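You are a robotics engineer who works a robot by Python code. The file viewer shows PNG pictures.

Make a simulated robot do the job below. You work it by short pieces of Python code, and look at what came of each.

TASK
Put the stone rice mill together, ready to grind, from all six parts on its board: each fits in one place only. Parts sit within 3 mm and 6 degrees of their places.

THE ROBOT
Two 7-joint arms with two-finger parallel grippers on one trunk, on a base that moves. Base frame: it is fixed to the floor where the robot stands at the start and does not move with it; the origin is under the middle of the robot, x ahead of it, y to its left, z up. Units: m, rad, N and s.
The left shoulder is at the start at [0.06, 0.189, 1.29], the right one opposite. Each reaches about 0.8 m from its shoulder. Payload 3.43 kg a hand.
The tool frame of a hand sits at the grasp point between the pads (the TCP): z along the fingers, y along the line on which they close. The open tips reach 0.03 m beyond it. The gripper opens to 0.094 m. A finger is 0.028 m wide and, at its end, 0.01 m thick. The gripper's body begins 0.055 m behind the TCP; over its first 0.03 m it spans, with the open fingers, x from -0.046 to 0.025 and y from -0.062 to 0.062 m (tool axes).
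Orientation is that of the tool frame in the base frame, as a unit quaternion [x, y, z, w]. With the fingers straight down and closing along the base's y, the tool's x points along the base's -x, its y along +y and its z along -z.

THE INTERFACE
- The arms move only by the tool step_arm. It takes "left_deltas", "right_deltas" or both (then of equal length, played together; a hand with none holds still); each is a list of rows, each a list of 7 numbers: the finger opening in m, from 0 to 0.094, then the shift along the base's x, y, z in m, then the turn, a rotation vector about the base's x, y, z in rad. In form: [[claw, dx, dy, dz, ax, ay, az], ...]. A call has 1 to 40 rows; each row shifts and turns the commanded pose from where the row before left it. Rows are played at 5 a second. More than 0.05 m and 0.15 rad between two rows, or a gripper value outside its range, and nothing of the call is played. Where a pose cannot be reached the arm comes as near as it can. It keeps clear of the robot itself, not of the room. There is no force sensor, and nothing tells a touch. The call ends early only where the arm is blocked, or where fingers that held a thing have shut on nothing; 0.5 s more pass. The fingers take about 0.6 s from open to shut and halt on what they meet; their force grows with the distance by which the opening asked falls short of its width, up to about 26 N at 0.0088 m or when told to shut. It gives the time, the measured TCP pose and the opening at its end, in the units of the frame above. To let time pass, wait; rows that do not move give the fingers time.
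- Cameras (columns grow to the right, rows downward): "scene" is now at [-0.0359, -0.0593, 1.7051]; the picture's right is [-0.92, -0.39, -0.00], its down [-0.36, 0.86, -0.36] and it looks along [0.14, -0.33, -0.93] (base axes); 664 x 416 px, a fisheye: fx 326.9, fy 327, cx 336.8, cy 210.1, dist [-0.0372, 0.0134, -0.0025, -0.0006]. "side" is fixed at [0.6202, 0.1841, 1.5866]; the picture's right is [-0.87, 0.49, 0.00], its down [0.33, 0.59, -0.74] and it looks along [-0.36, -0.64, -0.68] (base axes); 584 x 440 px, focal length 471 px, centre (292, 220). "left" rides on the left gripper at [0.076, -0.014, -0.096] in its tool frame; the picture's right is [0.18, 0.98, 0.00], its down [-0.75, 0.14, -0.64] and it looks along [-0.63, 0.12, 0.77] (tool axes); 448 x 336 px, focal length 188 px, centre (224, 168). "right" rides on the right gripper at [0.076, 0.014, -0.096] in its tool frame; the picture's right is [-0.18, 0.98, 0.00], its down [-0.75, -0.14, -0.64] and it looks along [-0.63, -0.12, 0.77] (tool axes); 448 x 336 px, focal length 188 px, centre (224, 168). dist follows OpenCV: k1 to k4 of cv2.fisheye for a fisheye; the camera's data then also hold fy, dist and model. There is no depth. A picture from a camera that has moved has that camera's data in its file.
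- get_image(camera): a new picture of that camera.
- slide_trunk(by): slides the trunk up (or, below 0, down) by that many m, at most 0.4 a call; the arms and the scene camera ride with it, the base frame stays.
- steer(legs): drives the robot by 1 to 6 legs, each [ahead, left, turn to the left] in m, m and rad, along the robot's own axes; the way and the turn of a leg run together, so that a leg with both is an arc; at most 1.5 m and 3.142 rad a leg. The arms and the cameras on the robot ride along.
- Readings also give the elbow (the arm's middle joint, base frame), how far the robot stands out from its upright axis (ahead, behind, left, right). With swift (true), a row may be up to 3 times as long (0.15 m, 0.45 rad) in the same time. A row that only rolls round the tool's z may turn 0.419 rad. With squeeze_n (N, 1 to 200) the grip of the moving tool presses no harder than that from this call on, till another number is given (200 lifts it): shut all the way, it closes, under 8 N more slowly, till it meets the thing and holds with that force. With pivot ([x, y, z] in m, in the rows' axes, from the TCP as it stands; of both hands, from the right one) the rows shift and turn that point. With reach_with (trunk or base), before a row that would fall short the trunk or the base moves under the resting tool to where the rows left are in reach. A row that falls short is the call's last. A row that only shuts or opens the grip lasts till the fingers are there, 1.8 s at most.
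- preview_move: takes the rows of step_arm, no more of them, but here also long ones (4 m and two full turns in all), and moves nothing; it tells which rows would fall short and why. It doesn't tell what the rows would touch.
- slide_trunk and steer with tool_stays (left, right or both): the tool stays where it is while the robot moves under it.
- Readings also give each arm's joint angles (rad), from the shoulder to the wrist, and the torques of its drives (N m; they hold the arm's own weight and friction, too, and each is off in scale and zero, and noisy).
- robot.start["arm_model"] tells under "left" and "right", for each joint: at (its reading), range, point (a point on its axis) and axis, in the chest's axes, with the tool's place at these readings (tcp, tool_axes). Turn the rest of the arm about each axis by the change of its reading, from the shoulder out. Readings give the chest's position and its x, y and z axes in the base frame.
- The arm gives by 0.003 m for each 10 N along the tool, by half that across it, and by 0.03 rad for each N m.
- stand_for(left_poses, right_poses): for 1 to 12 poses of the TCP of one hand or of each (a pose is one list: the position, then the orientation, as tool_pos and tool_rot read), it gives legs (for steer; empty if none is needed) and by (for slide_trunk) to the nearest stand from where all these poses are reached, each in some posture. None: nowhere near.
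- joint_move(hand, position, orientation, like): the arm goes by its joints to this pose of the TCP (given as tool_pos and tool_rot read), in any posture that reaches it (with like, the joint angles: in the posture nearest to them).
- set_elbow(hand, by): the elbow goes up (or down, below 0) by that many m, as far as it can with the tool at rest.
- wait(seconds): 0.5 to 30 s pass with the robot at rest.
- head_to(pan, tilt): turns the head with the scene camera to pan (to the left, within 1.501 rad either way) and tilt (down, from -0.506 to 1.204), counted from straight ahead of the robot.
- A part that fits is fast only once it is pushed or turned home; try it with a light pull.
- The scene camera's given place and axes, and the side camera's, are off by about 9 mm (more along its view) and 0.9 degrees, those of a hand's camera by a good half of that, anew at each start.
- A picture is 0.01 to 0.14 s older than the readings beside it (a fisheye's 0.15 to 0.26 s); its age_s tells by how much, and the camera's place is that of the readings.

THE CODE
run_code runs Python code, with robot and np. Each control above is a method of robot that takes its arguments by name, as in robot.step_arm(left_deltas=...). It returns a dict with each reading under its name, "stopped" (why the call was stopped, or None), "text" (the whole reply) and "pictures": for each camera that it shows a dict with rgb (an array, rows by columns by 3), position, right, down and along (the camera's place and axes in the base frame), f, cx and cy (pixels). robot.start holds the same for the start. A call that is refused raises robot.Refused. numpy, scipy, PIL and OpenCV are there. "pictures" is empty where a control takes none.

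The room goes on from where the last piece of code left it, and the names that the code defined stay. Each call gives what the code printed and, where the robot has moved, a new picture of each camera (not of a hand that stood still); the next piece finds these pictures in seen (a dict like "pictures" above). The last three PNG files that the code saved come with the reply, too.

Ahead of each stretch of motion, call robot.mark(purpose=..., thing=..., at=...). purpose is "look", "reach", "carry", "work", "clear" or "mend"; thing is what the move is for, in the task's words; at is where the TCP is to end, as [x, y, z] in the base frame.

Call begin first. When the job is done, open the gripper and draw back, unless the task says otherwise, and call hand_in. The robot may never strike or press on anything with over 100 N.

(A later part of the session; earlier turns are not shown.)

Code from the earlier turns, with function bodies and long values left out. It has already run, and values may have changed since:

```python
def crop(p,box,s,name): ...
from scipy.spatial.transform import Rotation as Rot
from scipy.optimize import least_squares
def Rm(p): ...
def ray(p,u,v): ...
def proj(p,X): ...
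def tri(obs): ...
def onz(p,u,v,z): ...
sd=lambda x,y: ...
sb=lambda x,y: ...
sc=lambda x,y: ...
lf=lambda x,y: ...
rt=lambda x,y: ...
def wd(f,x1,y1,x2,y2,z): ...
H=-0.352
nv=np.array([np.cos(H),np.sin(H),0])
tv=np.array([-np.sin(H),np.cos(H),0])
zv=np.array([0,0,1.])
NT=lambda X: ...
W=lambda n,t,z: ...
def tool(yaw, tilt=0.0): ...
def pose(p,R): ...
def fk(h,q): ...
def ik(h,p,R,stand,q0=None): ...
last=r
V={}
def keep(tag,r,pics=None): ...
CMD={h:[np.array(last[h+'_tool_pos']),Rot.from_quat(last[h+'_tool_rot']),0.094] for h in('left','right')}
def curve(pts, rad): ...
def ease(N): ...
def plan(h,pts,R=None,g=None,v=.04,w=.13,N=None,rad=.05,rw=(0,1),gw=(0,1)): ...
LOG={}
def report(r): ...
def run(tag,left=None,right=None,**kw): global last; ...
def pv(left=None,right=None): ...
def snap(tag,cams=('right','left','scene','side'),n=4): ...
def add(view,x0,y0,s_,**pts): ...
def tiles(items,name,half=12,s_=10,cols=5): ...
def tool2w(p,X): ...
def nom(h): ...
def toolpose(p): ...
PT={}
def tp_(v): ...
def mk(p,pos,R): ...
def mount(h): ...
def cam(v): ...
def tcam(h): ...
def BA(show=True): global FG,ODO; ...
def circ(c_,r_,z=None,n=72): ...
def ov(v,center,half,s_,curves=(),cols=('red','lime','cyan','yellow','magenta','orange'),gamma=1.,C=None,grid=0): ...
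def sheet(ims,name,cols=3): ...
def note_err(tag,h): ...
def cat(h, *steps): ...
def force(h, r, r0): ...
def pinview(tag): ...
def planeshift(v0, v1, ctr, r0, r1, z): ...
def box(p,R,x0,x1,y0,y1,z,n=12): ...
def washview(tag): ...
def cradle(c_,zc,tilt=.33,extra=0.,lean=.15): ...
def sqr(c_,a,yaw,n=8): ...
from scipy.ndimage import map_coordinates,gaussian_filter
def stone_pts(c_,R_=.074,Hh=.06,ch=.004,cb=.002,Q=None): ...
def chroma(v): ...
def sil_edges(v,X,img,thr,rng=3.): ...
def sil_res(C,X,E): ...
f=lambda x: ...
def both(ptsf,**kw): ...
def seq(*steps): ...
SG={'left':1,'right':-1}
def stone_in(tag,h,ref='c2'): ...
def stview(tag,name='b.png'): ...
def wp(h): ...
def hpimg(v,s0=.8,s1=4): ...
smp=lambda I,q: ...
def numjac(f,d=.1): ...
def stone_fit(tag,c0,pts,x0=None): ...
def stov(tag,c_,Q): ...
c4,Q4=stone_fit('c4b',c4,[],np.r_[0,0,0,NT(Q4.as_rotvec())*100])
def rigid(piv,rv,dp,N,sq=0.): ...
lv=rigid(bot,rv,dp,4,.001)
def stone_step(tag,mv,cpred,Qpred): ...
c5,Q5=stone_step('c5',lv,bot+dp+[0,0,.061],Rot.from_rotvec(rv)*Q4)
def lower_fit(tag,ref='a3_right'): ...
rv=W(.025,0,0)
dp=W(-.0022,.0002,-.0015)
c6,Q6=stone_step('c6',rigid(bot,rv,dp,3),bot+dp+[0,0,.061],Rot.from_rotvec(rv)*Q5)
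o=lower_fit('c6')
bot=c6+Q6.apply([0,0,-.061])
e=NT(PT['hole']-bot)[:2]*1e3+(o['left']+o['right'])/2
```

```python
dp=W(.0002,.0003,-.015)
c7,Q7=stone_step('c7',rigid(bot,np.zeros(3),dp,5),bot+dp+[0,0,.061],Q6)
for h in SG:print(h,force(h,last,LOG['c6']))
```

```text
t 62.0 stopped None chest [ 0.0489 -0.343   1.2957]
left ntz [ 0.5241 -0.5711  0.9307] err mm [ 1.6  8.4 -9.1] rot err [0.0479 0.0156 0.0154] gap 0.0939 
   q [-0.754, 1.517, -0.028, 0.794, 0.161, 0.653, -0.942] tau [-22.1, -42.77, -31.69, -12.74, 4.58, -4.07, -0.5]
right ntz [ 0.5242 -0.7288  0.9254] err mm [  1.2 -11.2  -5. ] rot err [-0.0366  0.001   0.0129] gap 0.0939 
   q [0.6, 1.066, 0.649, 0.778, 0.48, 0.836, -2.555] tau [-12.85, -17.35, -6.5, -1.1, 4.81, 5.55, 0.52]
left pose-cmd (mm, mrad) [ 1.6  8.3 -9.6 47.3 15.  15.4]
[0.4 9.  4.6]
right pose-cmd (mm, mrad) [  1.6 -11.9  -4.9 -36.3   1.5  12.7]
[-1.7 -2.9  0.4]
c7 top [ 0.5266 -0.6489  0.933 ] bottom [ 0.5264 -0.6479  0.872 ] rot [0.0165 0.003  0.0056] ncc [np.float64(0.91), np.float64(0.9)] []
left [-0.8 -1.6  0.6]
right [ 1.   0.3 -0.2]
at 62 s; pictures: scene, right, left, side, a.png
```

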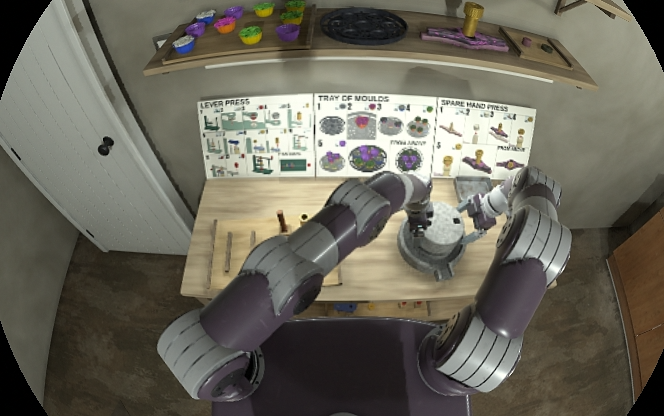

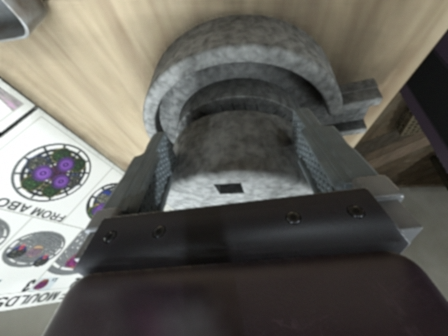

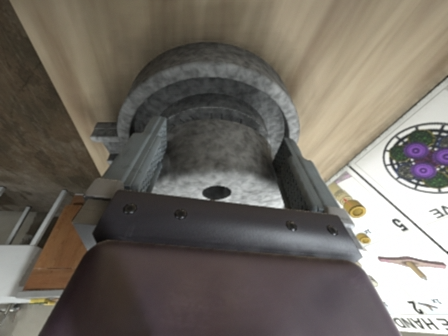

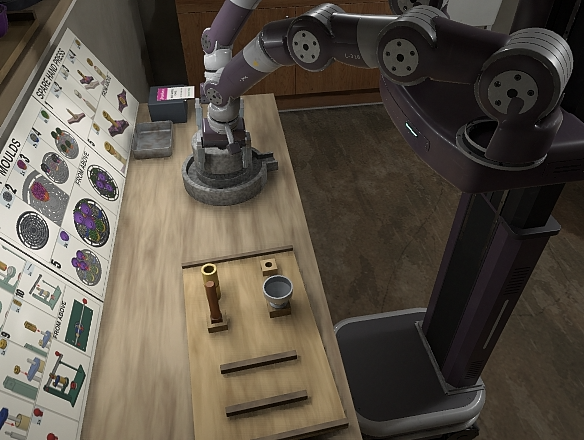

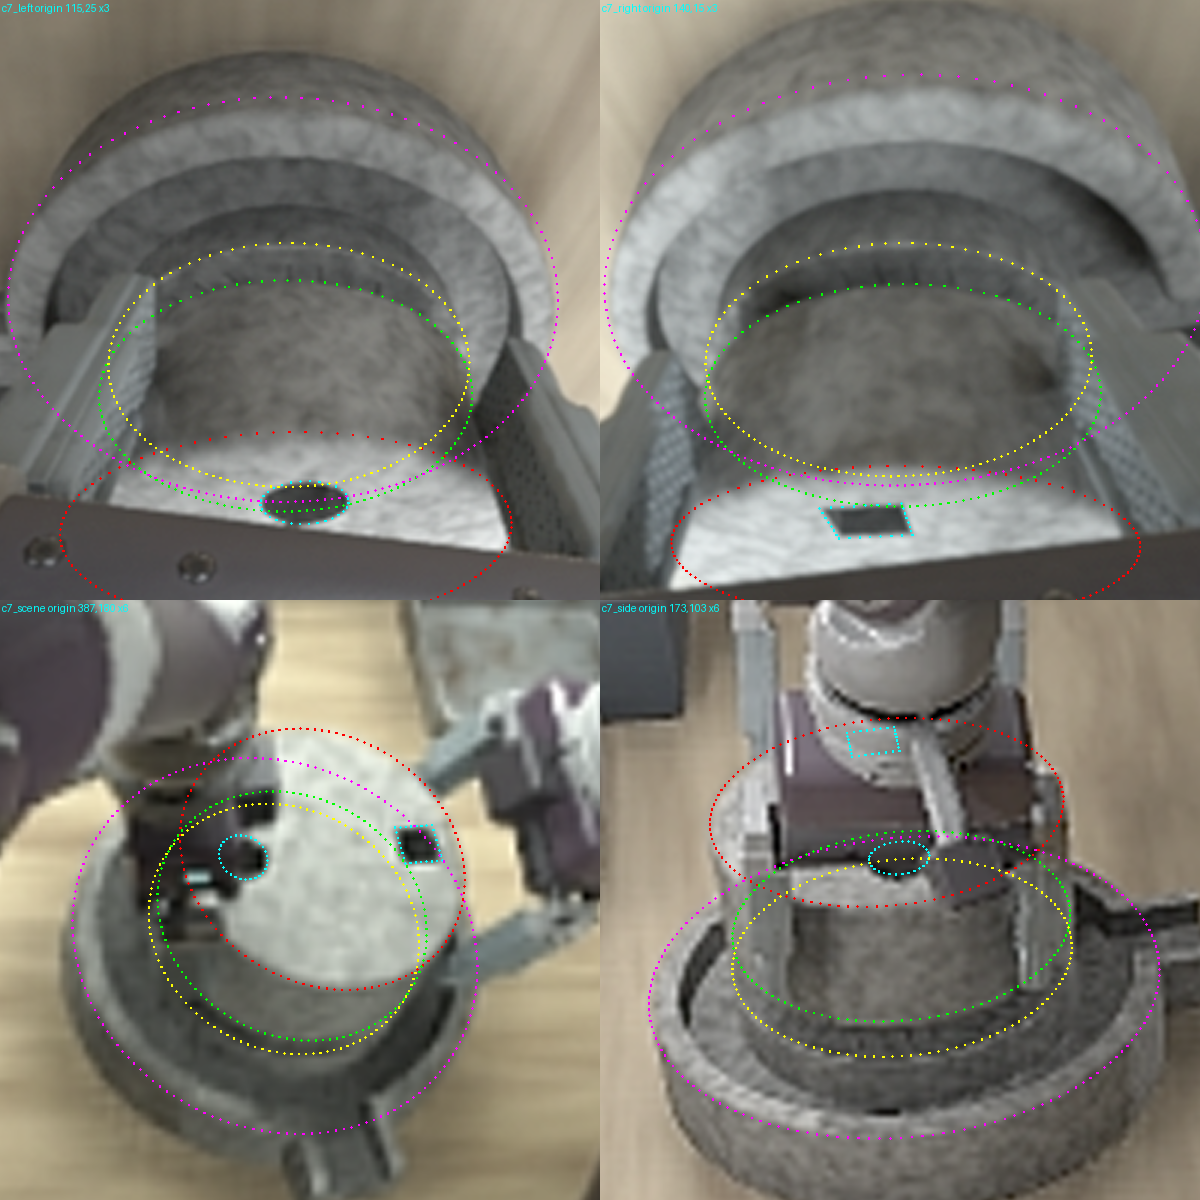

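```python
mv=[plan('left',[CMD['left'][0]+W(.0008,0,-.0235)],N=7),plan('right',[CMD['right'][0]+W(.0008,0,-.0185)],N=7)]
c8,Q8=stone_step('c8',mv,c7+[0,0,-.014],Q6)
for h in SG:print(h,force(h,last,LOG['c6']))
```

```text
t 63.6 stopped None chest [ 0.0455 -0.3431  1.2963]
left ntz [ 0.5264 -0.5705  0.9153] err mm [ 3.1  9.  -1. ] rot err [0.0356 0.0122 0.0153] gap 0.0939 
   q [-0.75, 1.609, -0.054, 0.698, 0.168, 0.677, -0.951] tau [-21.02, -33.1, -25.51, -10.59, 4.57, -4.27, -0.41]
right ntz [ 0.5253 -0.7305  0.913 ] err mm [  1.5 -12.9   1.1] rot err [-0.0345 -0.0022  0.0095] gap 0.0939 
   q [0.6, 1.134, 0.623, 0.735, 0.482, 0.84, -2.552] tau [-13.46, -12.07, -3.3, 0.49, 4.43, 5.32, 0.45]
left pose-cmd (mm, mrad) [ 2.8  8.8 -1.9 36.9 12.4 14.9]
[-2.8 13.2 22.6]
right pose-cmd (mm, mrad) [  1.5 -13.2   1.4 -35.3  -1.9   9.5]
[-1.4 -4.  10. ]
c8 top [ 0.5281 -0.6485  0.9184] bottom [ 0.5281 -0.6495  0.8574] rot [-0.0157 -0.     -0.0048] ncc [np.float64(0.85), np.float64(0.91)] []
left [-3.8  2.6 18.4]
right [ 1.4 -0.8  9.4]
at 64 s; pictures: scene, right, left, side, a.png
```

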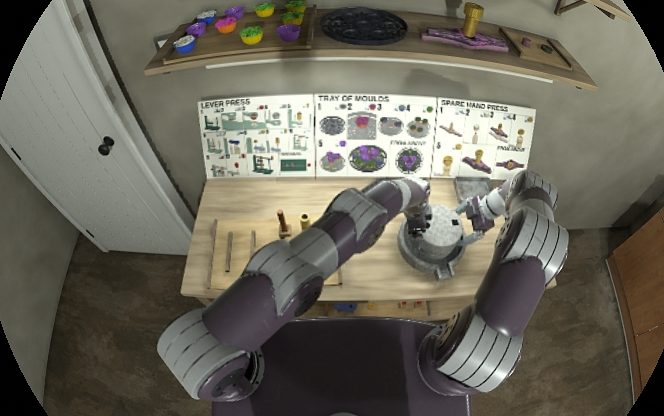

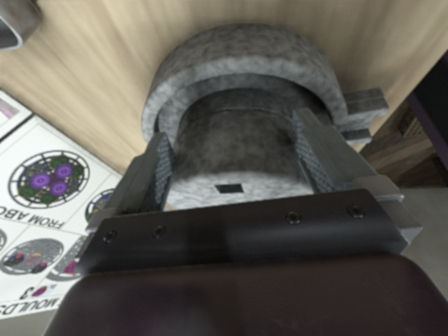

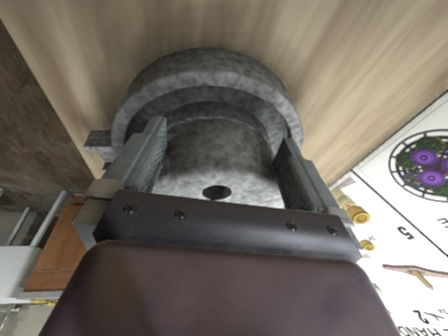

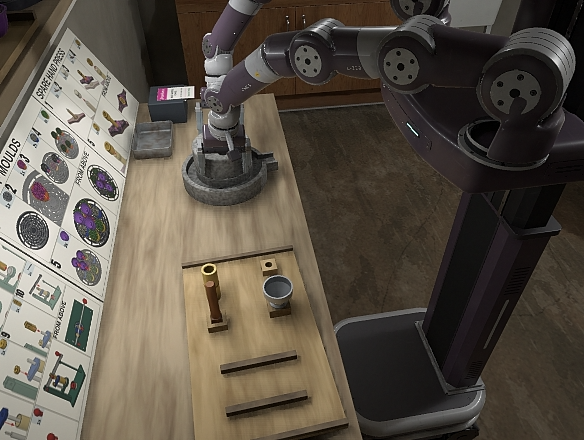

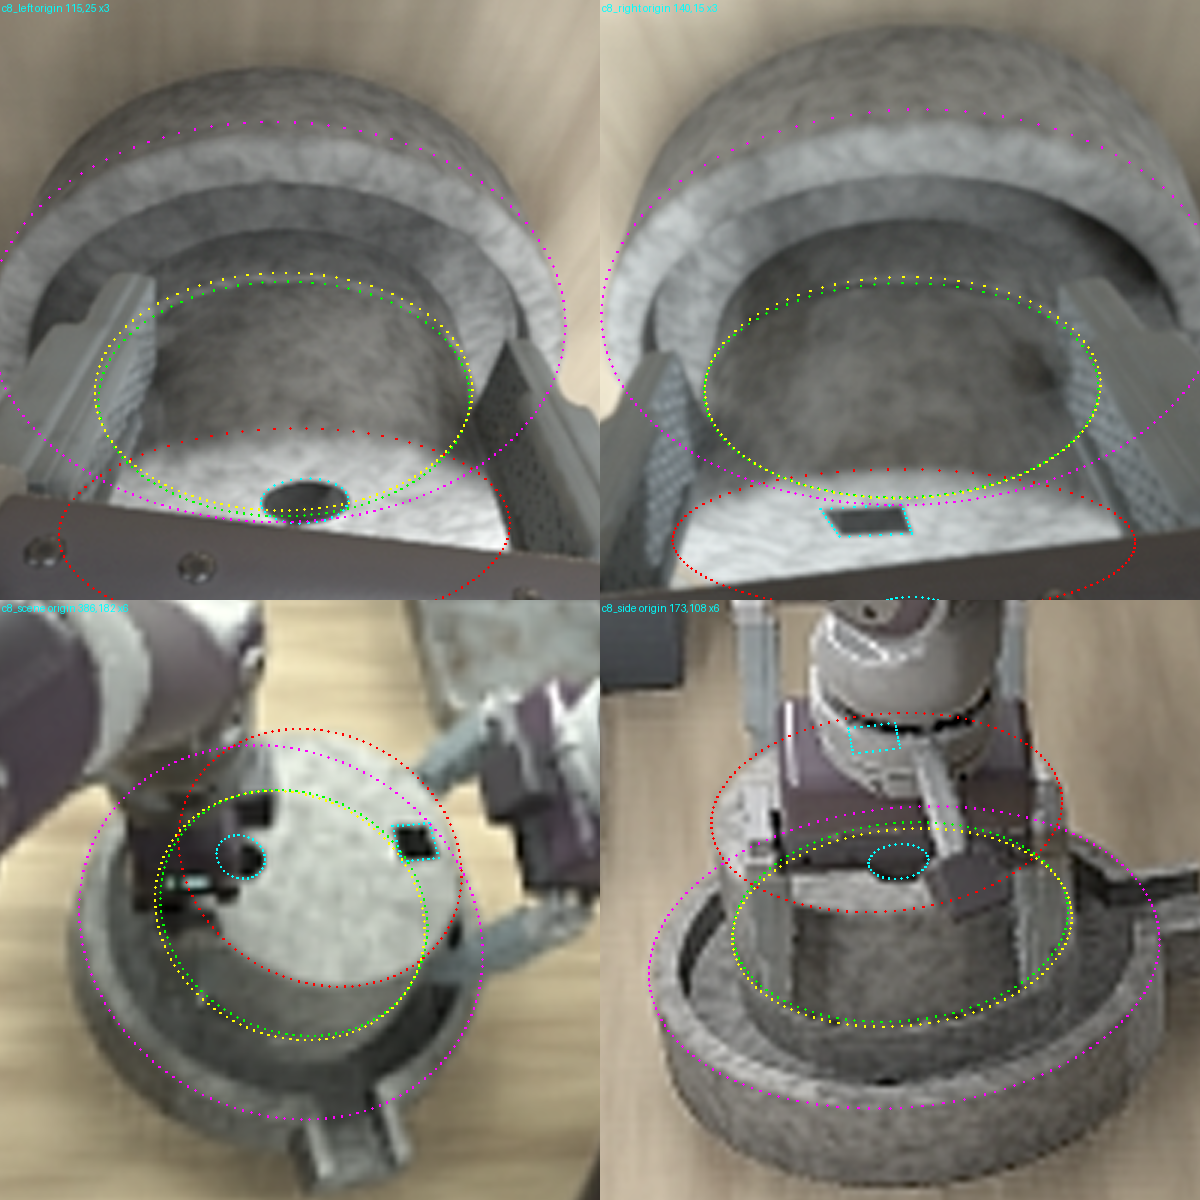

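```python
robot.mark(purpose='clear',thing='upper stone',at=list(map(float,CMD['right'][0]+W(0,-.025,.07))))
r=run('c9',*seq((lambda h:[CMD[h][0]+SG[h]*(.013 if h=='left' else .016)*tv],dict(v=.006)),(lambda h:[CMD[h][0]+SG[h]*.01*tv+[0,0,.01],CMD[h][0]+SG[h]*.015*tv+[0,0,.07]],dict(v=.03))));snap('c9')
for h in SG:note_err('c9',h)
c9,Q9=stone_fit('c9',c8,[]);stov('c9',c9,Q9)
pg=PT['peg']
cv=[circ(pg,.0082,pg[2]-.002,30),sqr(pg*[1,1,0]+[0,0,.831],.018,.053),sqr(pg*[1,1,0]+[0,0,.822],.020,.053),sqr(pg*[1,1,0]+[0,0,.822],.038,.053)]
m=pg*[1,1,0]+[0,0,.83]
sheet([ov('c2_right',m,60,5,cv,gamma=.7),ov('c3_right',m,60,5,cv,gamma=.7),ov('c4_side',m+[0,0,.04],30,10,cv,gamma=.7),ov('s0_left',m+[0,0,.04],30,10,cv,gamma=.7)],'b.png',2)
```

```text
t 66.4 stopped None chest [ 0.0454 -0.3405  1.2943]
left ntz [ 0.5248 -0.5512  0.9857] err mm [ 1.5  0.3 -0.6] rot err [0.0027 0.0019 0.0022] gap 0.0938 
   q [-0.716, 1.185, 0.236, 0.904, 0.241, 0.586, -1.063] tau [-0.44, -23.24, -15.65, -4.45, 0.1, -0.13, 0.0]
right ntz [ 0.5255 -0.75    0.9819] err mm [ 1.7 -1.4 -0. ] rot err [ 0.0004  0.0063 -0.0015] gap 0.0939 
   q [0.646, 1.016, 0.51, 0.888, 0.464, 0.953, -2.536] tau [-0.24, -15.85, -8.76, -4.25, 0.27, 0.53, -0.01]
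left pose-cmd (mm, mrad) [ 1.9 -0.3 -1.1  2.1  1.5  1.9]
right pose-cmd (mm, mrad) [ 1.9 -2.  -0.3  1.5  6.6 -3.5]
c9 top [ 0.5277 -0.6498  0.9181] bottom [ 0.5275 -0.6498  0.8571] rot [-0.001   0.003  -0.0015] ncc [np.float64(0.79), np.float64(0.89)] []
at 66 s; pictures: scene, right, left, side, a.png, b.png
```

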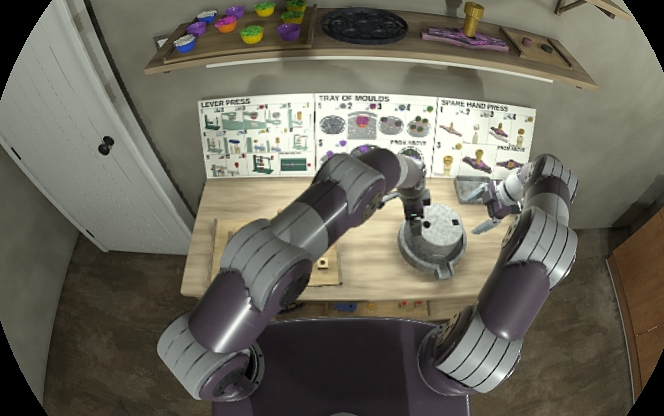

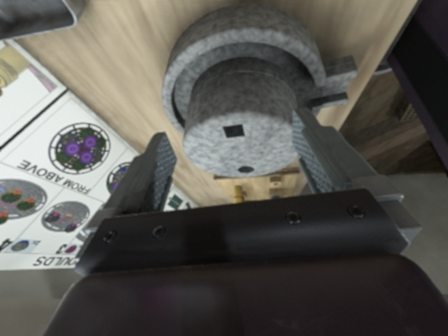

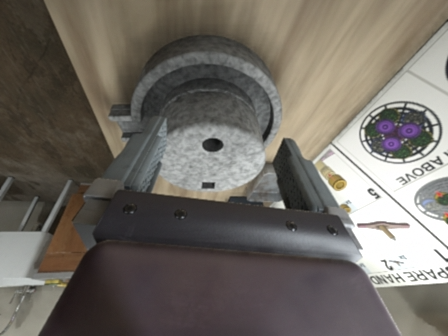

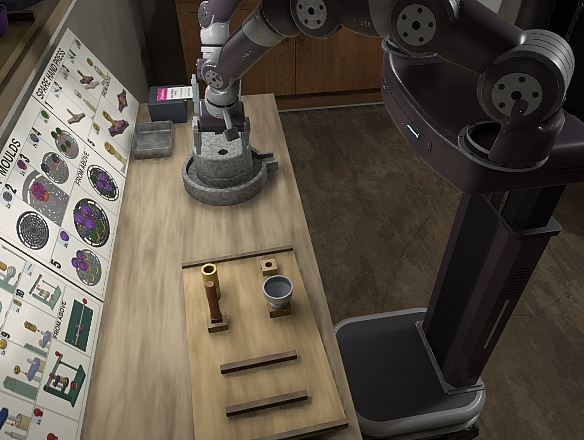

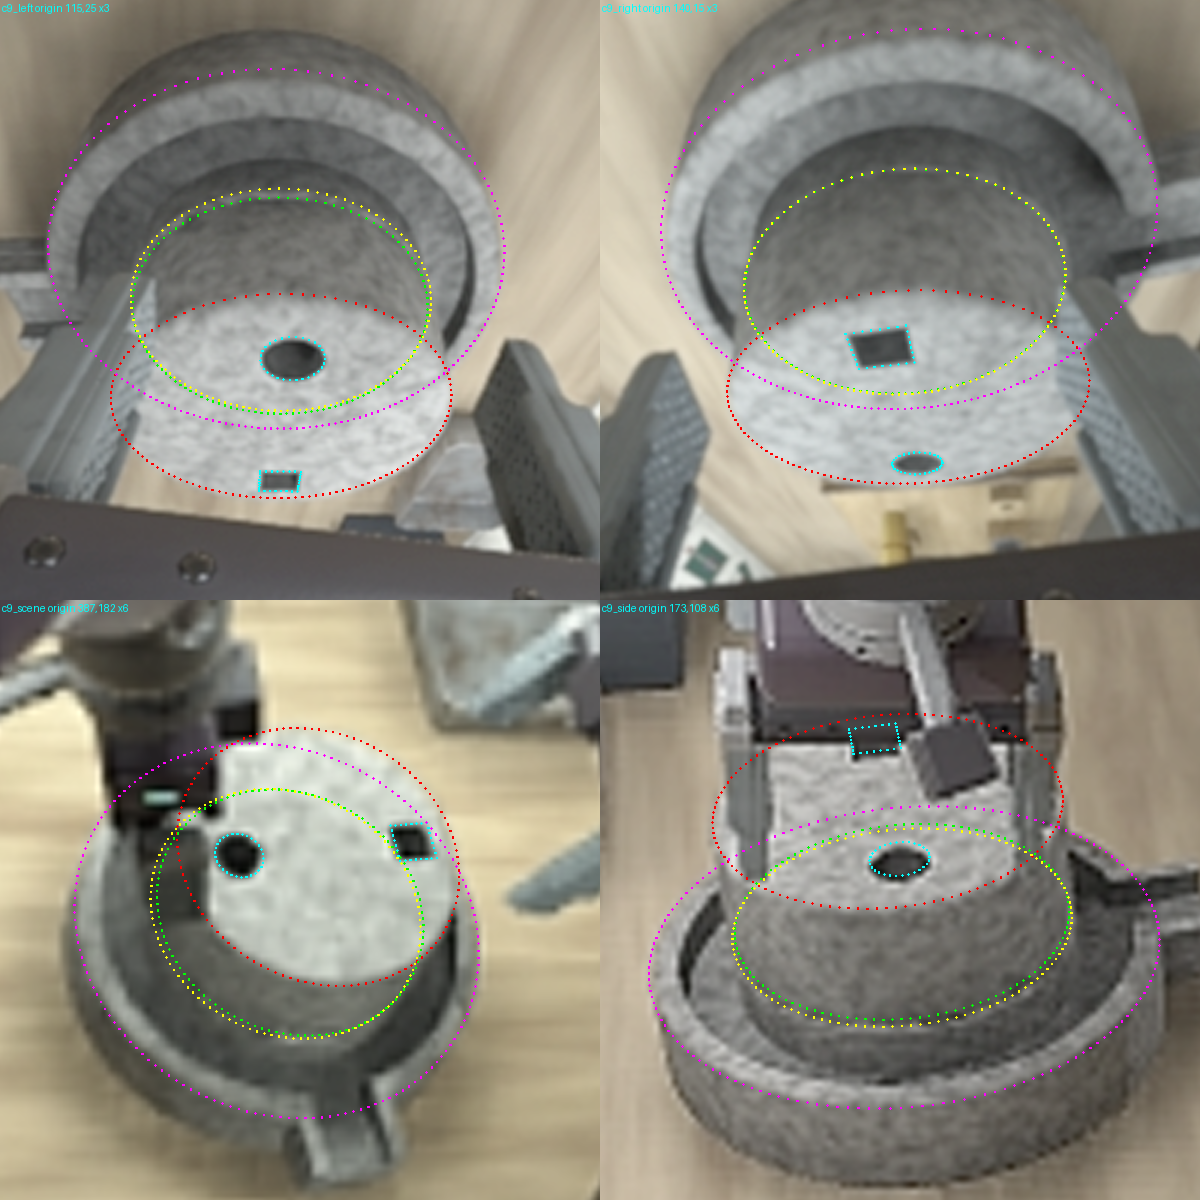

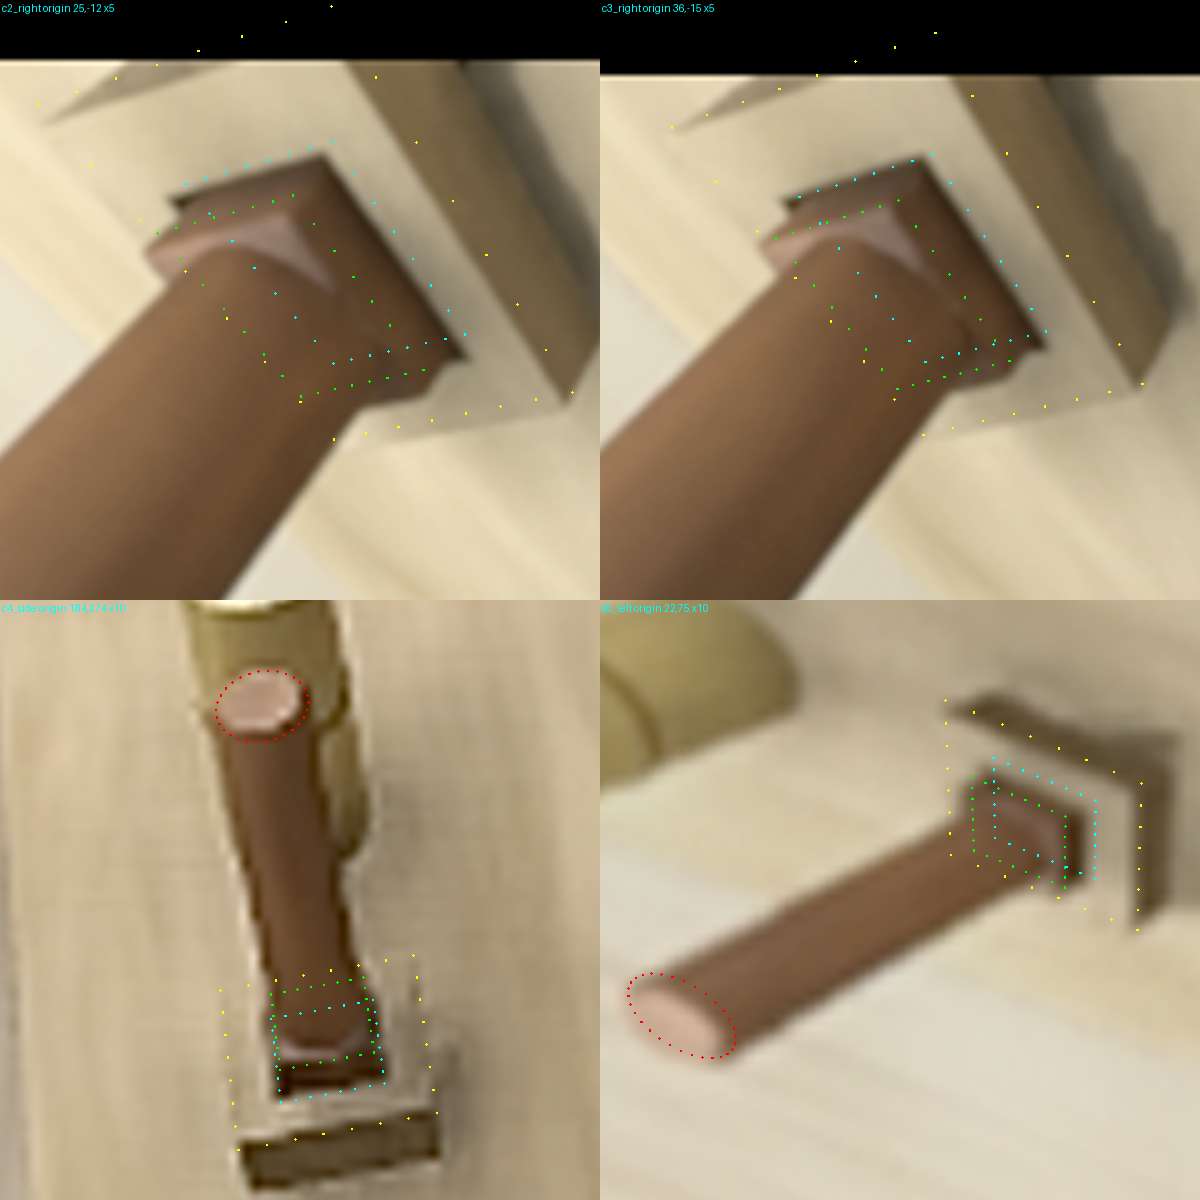

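```python
def ring_edges(v,c_,r_,z,angs,sign,rng=.004,thr=.05):
    I=gaussian_filter(np.log(V[v]['rgb'].astype(float).mean(2)+5),.7);C=cam(v);E=[]
    s_=np.arange(-rng,rng,.0001)
    for a in angs:
        pr_=0
        for da in np.linspace(-.03,.03,7):
            u=np.cos(a+da)*nv+np.sin(a+da)*tv;X=c_*[1,1,0]+[0,0,z]+(r_+s_)[:,None]*u;q=proj(C,X)
            pr_=pr_+map_coordinates(I,[q[:,1]-.5,q[:,0]-.5],order=3,mode='nearest')/7
        g=np.gradient(pr_)*sign;k=np.argmax(g)
        if 3<k<len(s_)-4:E.append((a,s_[k]*1e3))
    return np.array(E)
for tag in('c9','c7','c4'):
  for nm,r_,z,sign,span in(('rim in',.101,.843,1,1.2),('foot',.074,.826,1,.7)):
    E=np.concatenate([ring_edges(tag+'_'+h,PT['hole'],r_,z,SG[h]*np.pi/2+np.linspace(-span,span,25),sign,.006) for h in SG])
    A=np.c_[np.ones(len(E)),np.cos(E[:,0]),np.sin(E[:,0]),np.abs(np.sin(E[:,0]))]
    s_=least_squares(lambda x:A@x-E[:,1],np.zeros(4),loss='cauchy',f_scale=.3);print(tag,nm,len(E),'dr,dn,dt,k',s_.x,np.median(abs(s_.fun)))
print(tri([(cam('c9_left'),115+293/3,25+359/3),(cam('c9_right'),140+317/3,15+463/3)]))
sheet([ov('c9_side',c9-[0,0,.05],45,12,[],gamma=.6)],'a.png')
sheet([ov('c9_left',(210,100),60,5,[],gamma=.7),ov('c9_right',(238,85),60,5,[],gamma=.7)],'b.png')
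```

```text
c9 rim in 49 dr,dn,dt,k [-1.3229 -0.3006 -0.4834 -3.7562] 0.1665254063292485
c9 foot 50 dr,dn,dt,k [ 1.2513 -0.4366 -0.3346 -5.4669] 0.17583809045795462
c7 rim in 49 dr,dn,dt,k [-0.862  -0.2357 -0.1481 -4.5493] 0.13341205902417297
c7 foot 50 dr,dn,dt,k [ 0.905  -0.0684  0.0953 -5.5035] 0.13851833760060472
c4 rim in 50 dr,dn,dt,k [-0.7181 -0.8995 -0.8859 -3.7753] 0.2001884136571701
c4 foot 50 dr,dn,dt,k [ 2.2242 -0.4537 -0.8872 -5.8469] 0.10472589640287855
(array([ 0.2843, -0.7501,  0.9174]), [array([0.1, 0. ]), array([ 0.1, -0. ])])
at 66 s; pictures: a.png, b.png
```

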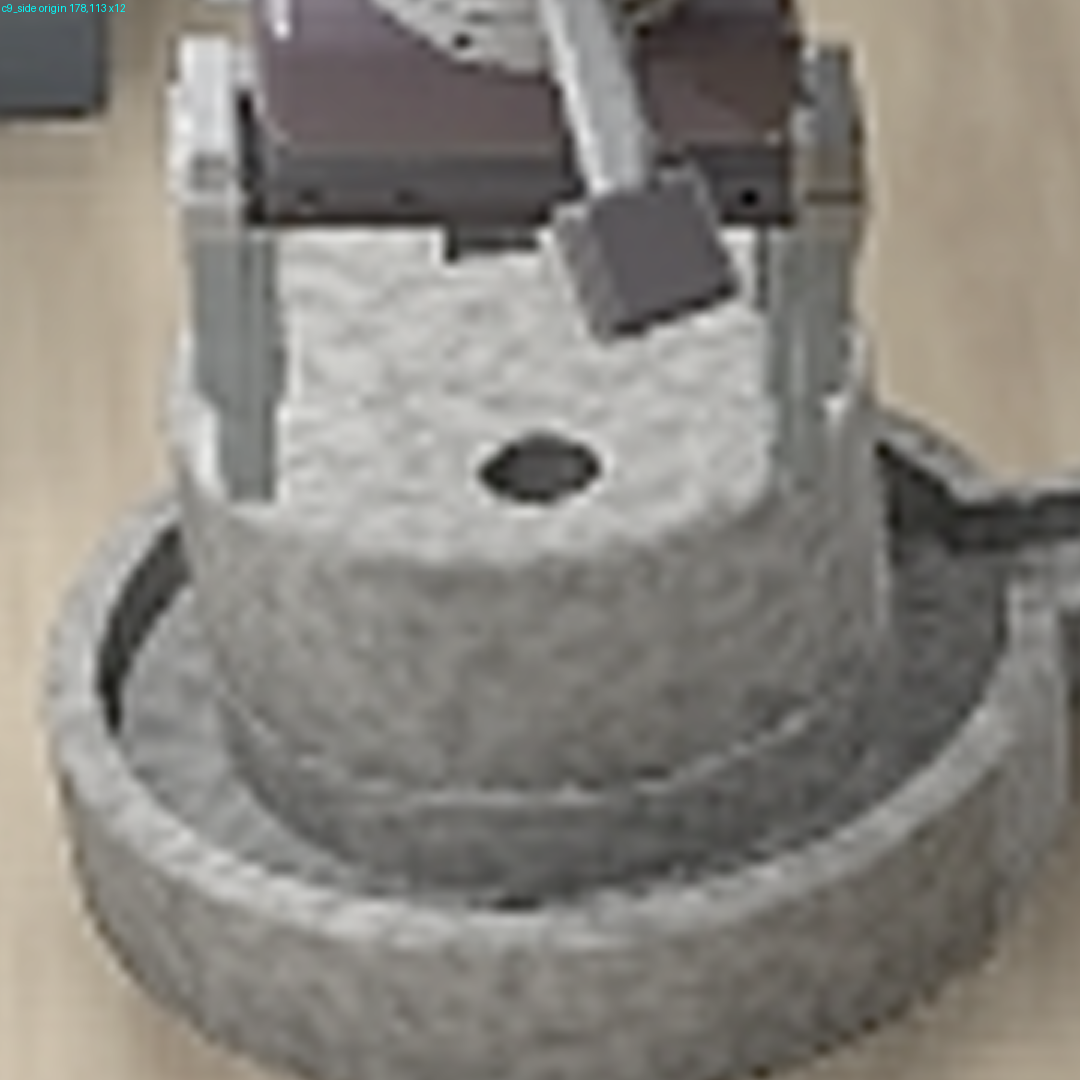

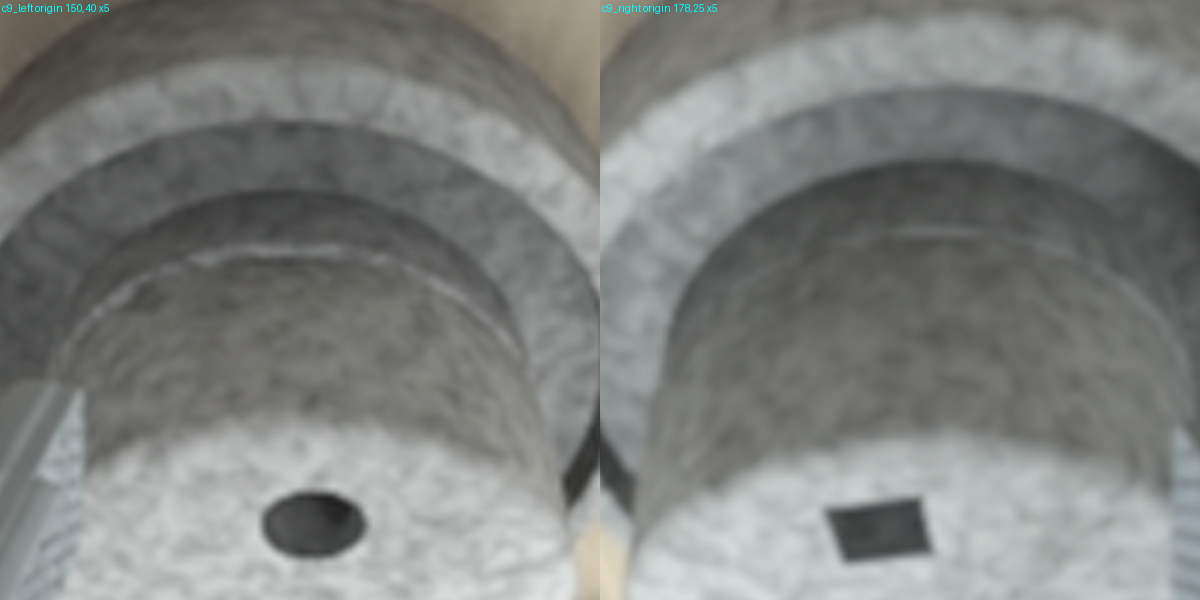

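```python
Rp=tool(H+.053,.4);gp=PT['peg']*[1,1,0]+[0,0,.915];az=Rp.apply([0,0,1])
pr=plan('right',[W(.52,-.66,1.01),gp-az*.11,gp-az*.045],Rp,.045,rw=(0,.85),rad=.04)
pl=plan('left',[W(.34,.08,1.06)],tool(H),N=len(pr[0]))
pv(pl,pr)
robot.mark(purpose='reach',thing='handle peg',at=list(map(float,gp)))
r=run('d1',pl,pr);snap('d1');note_err('d1','right')
cv=[circ(pg,.0068,n=30),sqr(pg*[1,1,0]+[0,0,.831],.018,.053),sqr(pg*[1,1,0]+[0,0,.822],.020,.053),sqr(pg*[1,1,0]+[0,0,.822],.038,.053),circ(PT['slv'],.015,n=40),circ(PT['slv'],.0097,n=40)]
sheet([ov('d1_right',(200,110),100,6,cv,gamma=.8)],'a.png')
```

```text
every row is in reach
t 71.0 stopped None chest [ 0.0456 -0.3366  1.2982]
left ntz [0.3446 0.0808 1.0584] err mm [ 4.6  0.8 -1.6] rot err [ 0.0043 -0.0013 -0.0039] gap 0.0938 
   q [0.757, 0.377, 0.581, 1.848, -0.007, 0.33, -0.757] tau [-0.34, -14.36, -11.36, -2.57, 0.04, 0.05, -0.1]
right ntz [ 0.5545 -0.1779  0.9579] err mm [-1.3 -1.2  1.5] rot err [ 0.0018 -0.0008 -0.0018] gap 0.0447 
   q [-0.747, 1.237, 0.176, 1.068, 2.484, -0.422, -1.866] tau [-0.04, -16.9, -8.88, -4.5, -0.1, 0.29, -0.05]
right pose-cmd (mm, mrad) [-0.8 -0.4  1.4  1.9 -1.5 -3.6]
at 71 s; pictures: scene, right, left, side, a.png
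```

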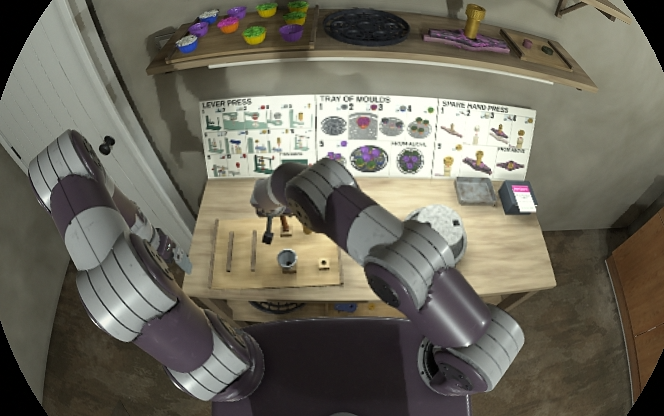

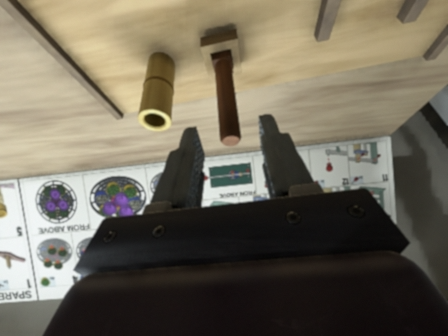

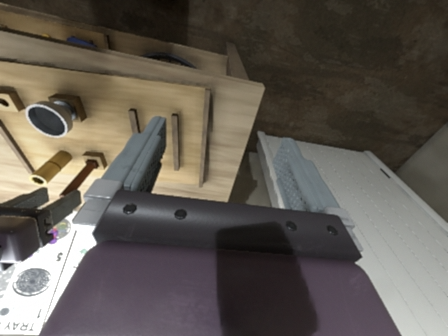

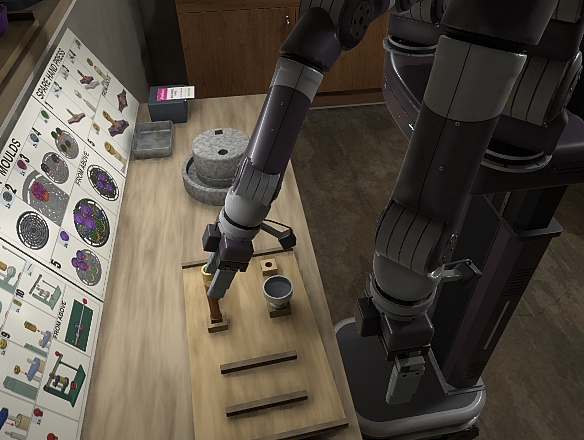

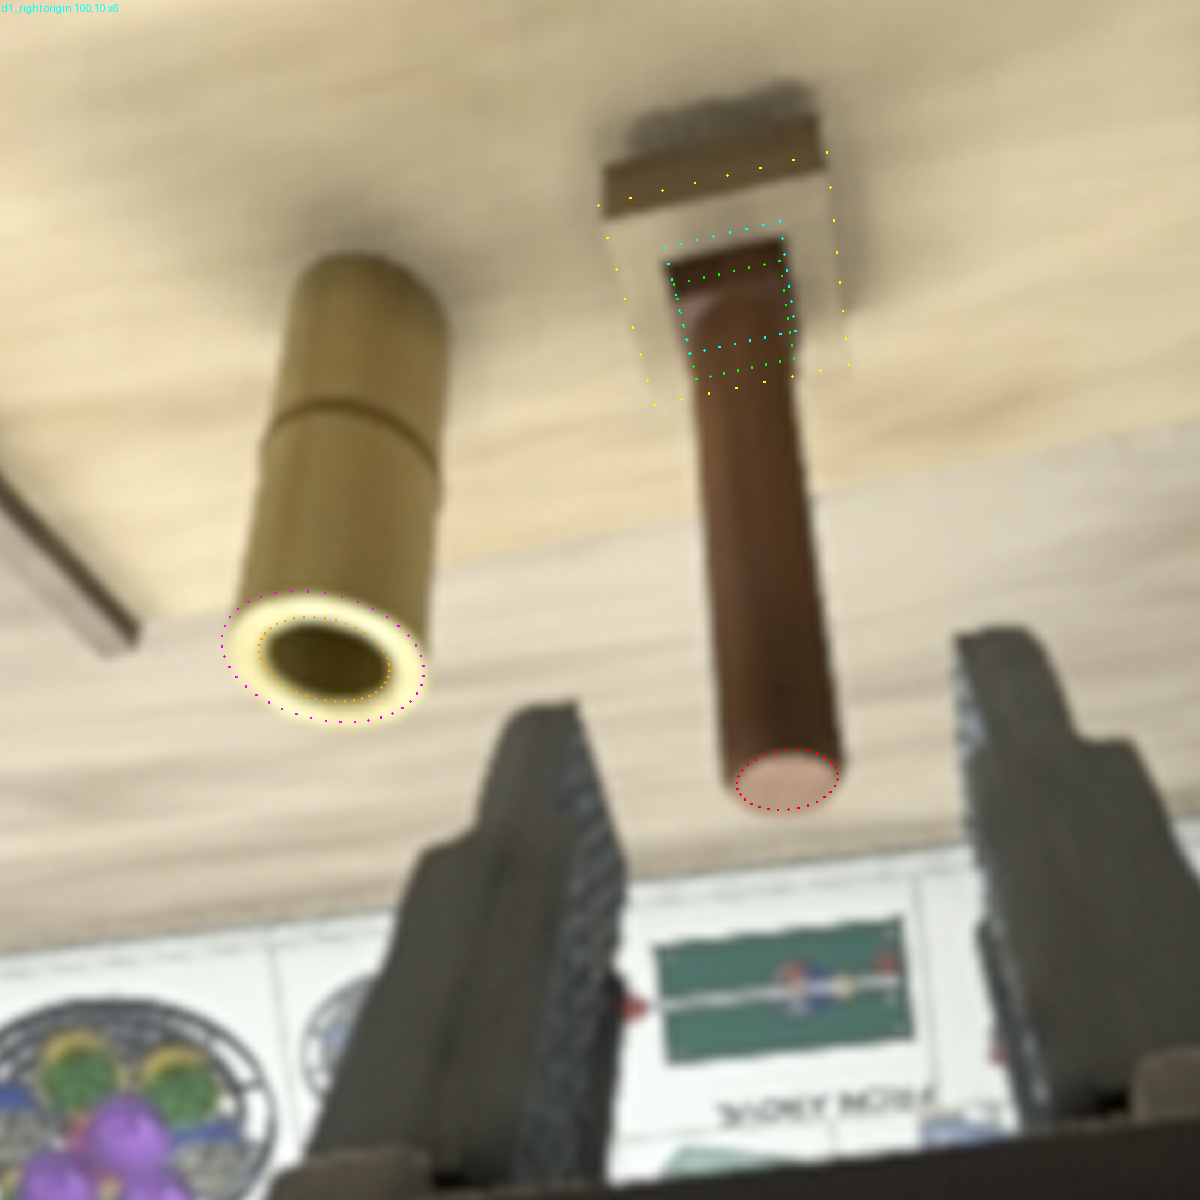

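```python
add('d1_right',100,10,6,peg=(787,785),slv=(328,661))
add('c9_left',150,40,5,rnd2=(314,524));add('c9_left',115,25,3,sq2=(279.5,481));add('c9_right',178,25,5,sq2=(280,531));add('c9_right',140,15,3,rnd2=(317,463));add('c9_side',178,113,12,rnd2=(540,469))
BA();note_err('d1','right')
gp=PT['peg']*[1,1,0]+[0,0,.915]
hv=PT['sq2']+[0,0,.108+.012]
for yaw in(0,-np.pi/2):
    mv=cat('right',dict(pts=[gp],v=.02),0.0,dict(pts=[gp+[0,0,.14],hv+[0,0,.025],hv],R=tool(H+.053+yaw,.4),v=.035,rad=.03,rw=(.2,.92)));pv(None,mv)
print(robot.preview_move(right_deltas=mv[0]).keys())
```

```text
left [ 0.0063 -0.0025 -0.0086 -0.0062  0.0052 -0.0025] +- [0.0005 0.0004 0.0009 0.0018 0.0019 0.0015]
right [-0.0012 -0.0044 -0.0003  0.0019 -0.0026  0.0002] +- [0.0005 0.0004 0.0009 0.0026 0.003  0.0017]
scene [ 0.0001  0.0009 -0.0019  0.0025  0.0033  0.0154] +- [0.0039 0.0039 0.0022 0.004  0.004  0.0024]
side [ 0.0012  0.0002  0.0014 -0.0004 -0.0003  0.0043] +- [0.0029 0.003  0.0027 0.0029 0.0028 0.0031]
odo [ 0.0007 -0.0006  0.0002] fg [-0.0007  0.0002  0.0007] cost 34.837635663403006 122
bA [ 0.641  -0.3335  0.8147] +- [0.0008 0.0006 0.0012]
bB [ 0.3936 -0.3467  0.8146] +- [0.0005 0.0007 0.0018]
fun [ 0.4492 -0.1934  0.8732] +- [0.0005 0.0004 0.001 ]
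hole [ 0.5274 -0.6478  0.8571] +- [0.0006 0.0007 0.0013]
peg [ 0.5735 -0.176   0.9288] +- [0.0005 0.0004 0.0008]
pin [ 0.4554 -0.2982  0.8618] +- [0.0005 0.0004 0.0011]
rnd [0.4987 0.0089 0.8808] +- [0.0004 0.0006 0.0009]
rnd2 [ 0.5255 -0.6058  0.9174] +- [0.0006 0.001  0.001 ]
slv [ 0.578  -0.2464  0.8907] +- [0.0006 0.0006 0.001 ]
sq [ 0.5039 -0.085   0.8811] +- [0.0004 0.0005 0.0008]
sq2 [ 0.5303 -0.6993  0.9179] +- [0.0006 0.001  0.0009]
wsh [ 0.5303 -0.3038  0.815 ] +- [0.0005 0.0004 0.0011]
[]
right pose-cmd (mm, mrad) [-0.8 -0.5  1.4  1.8 -1.6 -3.6]
every row is in reach
every row is in reach
dict_keys(['stopped', 'text', 'every row is in reach', 'pictures'])
at 71 s; pictures: scene, side
```

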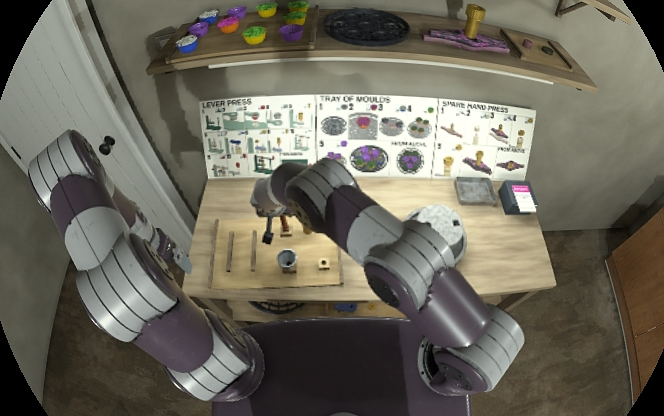

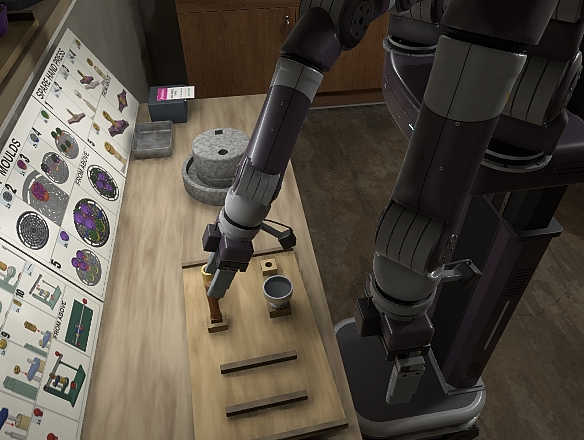

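```python
g_=gp+W(.0006,.0005,0)
r=run('d2',right=cat('right',dict(pts=[g_],v=.02),0.0));snap('d2',('right','side'));note_err('d2','right');print(force('right',r,LOG['d1']))
if .012<r['right_finger_gap']<.02:
    hv=PT['sq2']+W(-.001,.001,.108+.014)
    robot.mark(purpose='carry',thing='handle peg',at=list(map(float,PT['sq2']+[0,0,.085])))
    r=run('d3',right=plan('right',[g_+[0,0,.145],hv+[0,0,.025],hv],v=.032,rad=.04));snap('d3');note_err('d3','right')
    def carried(tag,ref,X):
        a0,R0=tp_(ref+'_right');a,R=tp_(tag+'_right');return a+(R*R0.inv()).apply(X-a0)
    pg=PT['peg'];b_=pg*[1,1,0]
    PEG=[circ(pg,.0068,n=30),sqr(b_+[0,0,.833],.018,.053),sqr(b_+[0,0,.807],.018,.053)]
    cv=[carried('d3','d2',X) for X in PEG]+[sqr(PT['sq2'],.020,.052),circ(PT['rnd2'],.012,n=30)]
    sheet([ov('d2_right',b_+[0,0,.84],50,6,PEG+[sqr(b_+[0,0,.825],.038,.053)],gamma=.7),ov('d3_right',PT['sq2']+[0,0,.02],37.5,8,cv,gamma=.7),ov('d3_side',PT['sq2']+[0,0,.02],25,12,cv,gamma=.7),ov('d3_scene',PT['sq2']+[0,0,.02],25,12,cv)],'a.png',2)
```

```text
t 72.7 stopped None chest [ 0.0452 -0.3362  1.2898]
left ntz [0.3444 0.0811 1.0583] err mm [ 4.4  1.1 -1.7] rot err [ 0.0043 -0.0013 -0.0039] gap 0.0938 
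   q [0.757, 0.351, 0.579, 1.852, -0.005, 0.353, -0.759] tau [-0.64, -14.79, -11.54, -2.36, 0.0, -0.04, -0.04]
right ntz [ 0.5765 -0.1784  0.9148] err mm [ 2.4 -2.9 -0.2] rot err [ 0.0048 -0.0002 -0.0072] gap 0.017 
   q [-0.717, 1.422, 0.099, 0.909, 2.56, -0.456, -1.972] tau [-1.08, -16.46, -7.76, -3.73, 0.08, 0.37, -0.03]
right pose-cmd (mm, mrad) [ 1.9 -2.6 -0.4  2.6  0.4 -7.6]
[ 1.6 -1.1  1.3]
t 78.6 stopped None chest [ 0.0442 -0.3391  1.291 ]
left ntz [0.3433 0.0779 1.0587] err mm [ 3.3 -2.1 -1.3] rot err [ 0.0043 -0.0013 -0.0039] gap 0.0938 
   q [0.759, 0.354, 0.579, 1.85, -0.003, 0.354, -0.763] tau [-0.08, -14.7, -11.11, -2.31, -0.02, -0.05, -0.06]
right ntz [ 0.5304 -0.7003  1.0405] err mm [ 1.1 -2.   0.6] rot err [ 0.0002  0.0009 -0.0061] gap 0.0171 
   q [0.476, 0.773, 0.168, 1.834, 1.499, 0.197, -1.983] tau [-0.15, -13.27, -7.55, -3.44, 0.02, 0.36, 0.0]
right pose-cmd (mm, mrad) [ 0.8 -1.6 -0.4  1.2  0.2 -6.3]
at 79 s; pictures: scene, right, side, a.png
```

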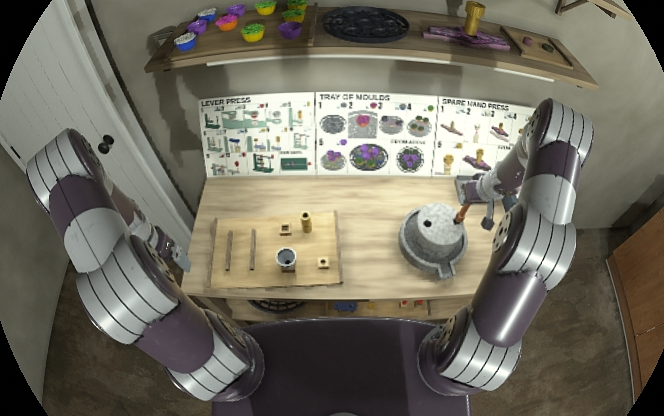

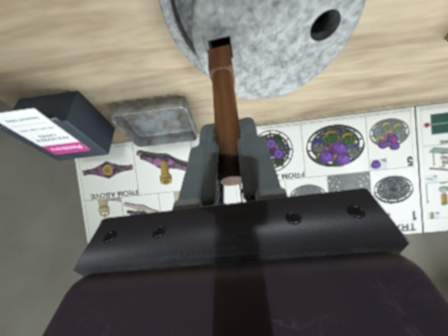

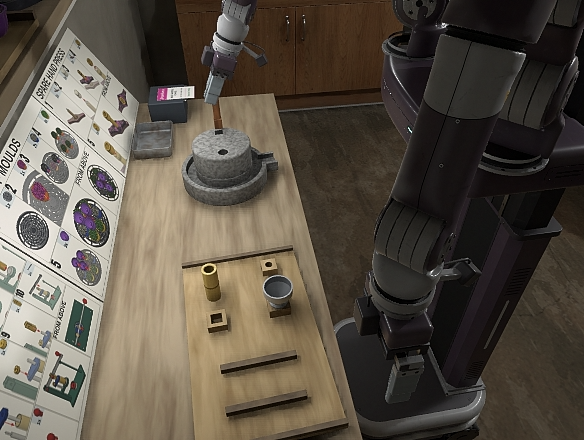

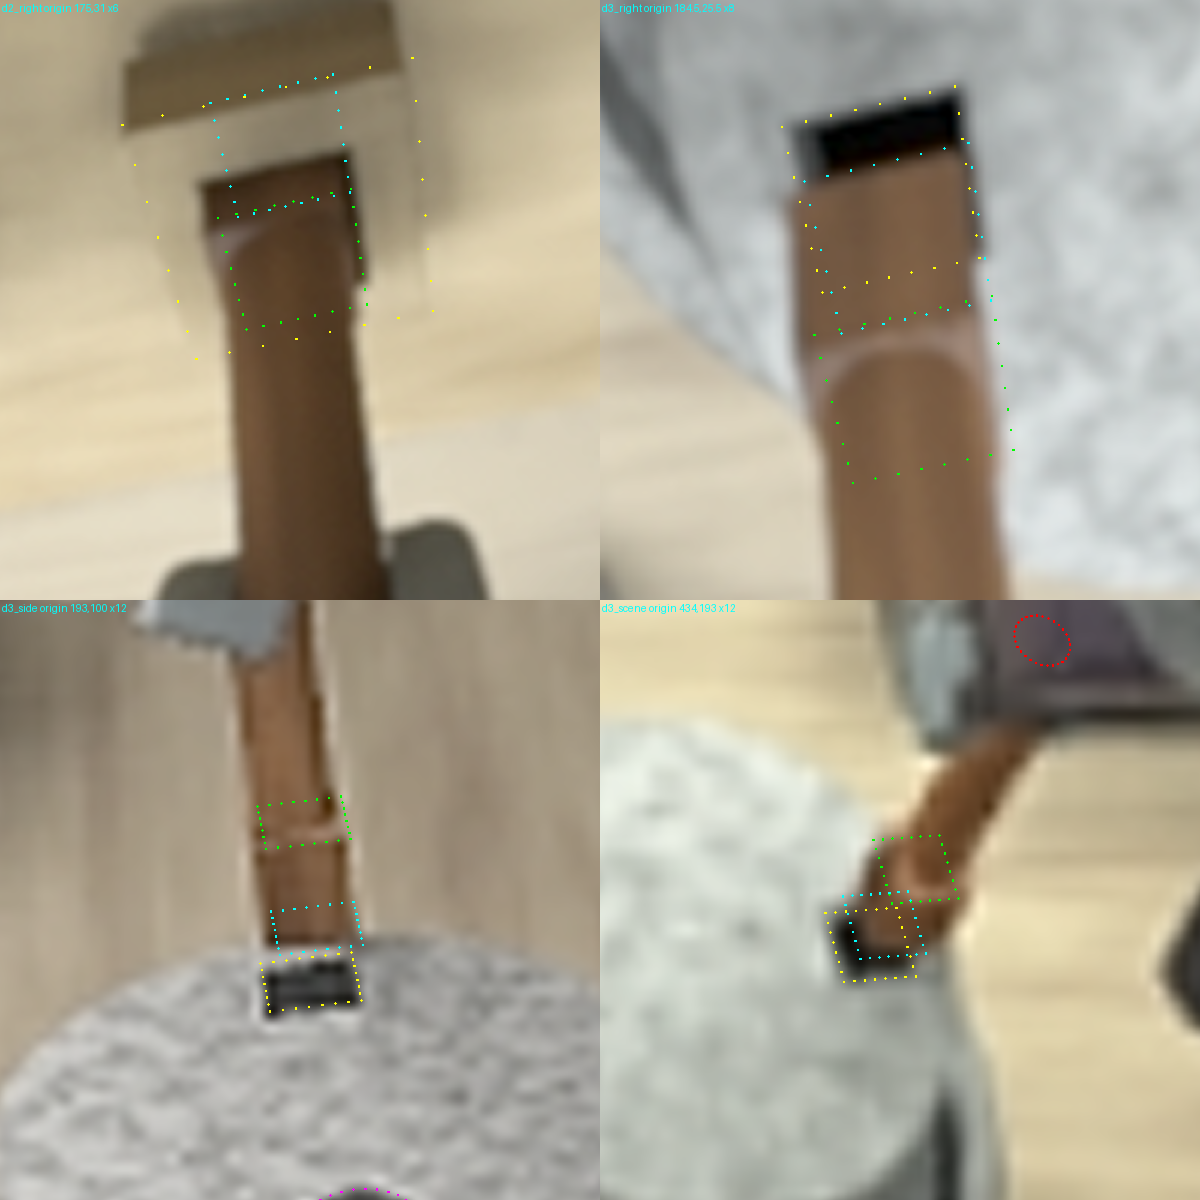

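```python
snap('d3',('right','side','scene'),n=8)
a,R=tp_('d3_right')
ax=R.apply(Rp.inv().apply(-zv));print(NT(a),NT(ax))
pb=a+ax*.106+W(-.001,0,0)
cv=[sqr(pb,.0185,.047),sqr(pb-ax*.026,.0185,.047),sqr(PT['sq2'],.020,.052)]
sheet([ov('d3_right',(221,56),25,12,[],gamma=.7),ov('d3_right',(221,56),25,12,cv,gamma=.7),ov('d3_side',(218,126),15,20,[],gamma=.7),ov('d3_side',(218,126),15,20,cv,gamma=.7)],'a.png',2)
print(NT(pb),NT(PT['sq2']))
```

```text
[ 0.5301 -0.6999  1.0395] [-0.0002  0.0012 -1.    ]
[ 0.529  -0.6998  0.9335] [ 0.5303 -0.6993  0.9179]
at 79 s; pictures: a.png
```

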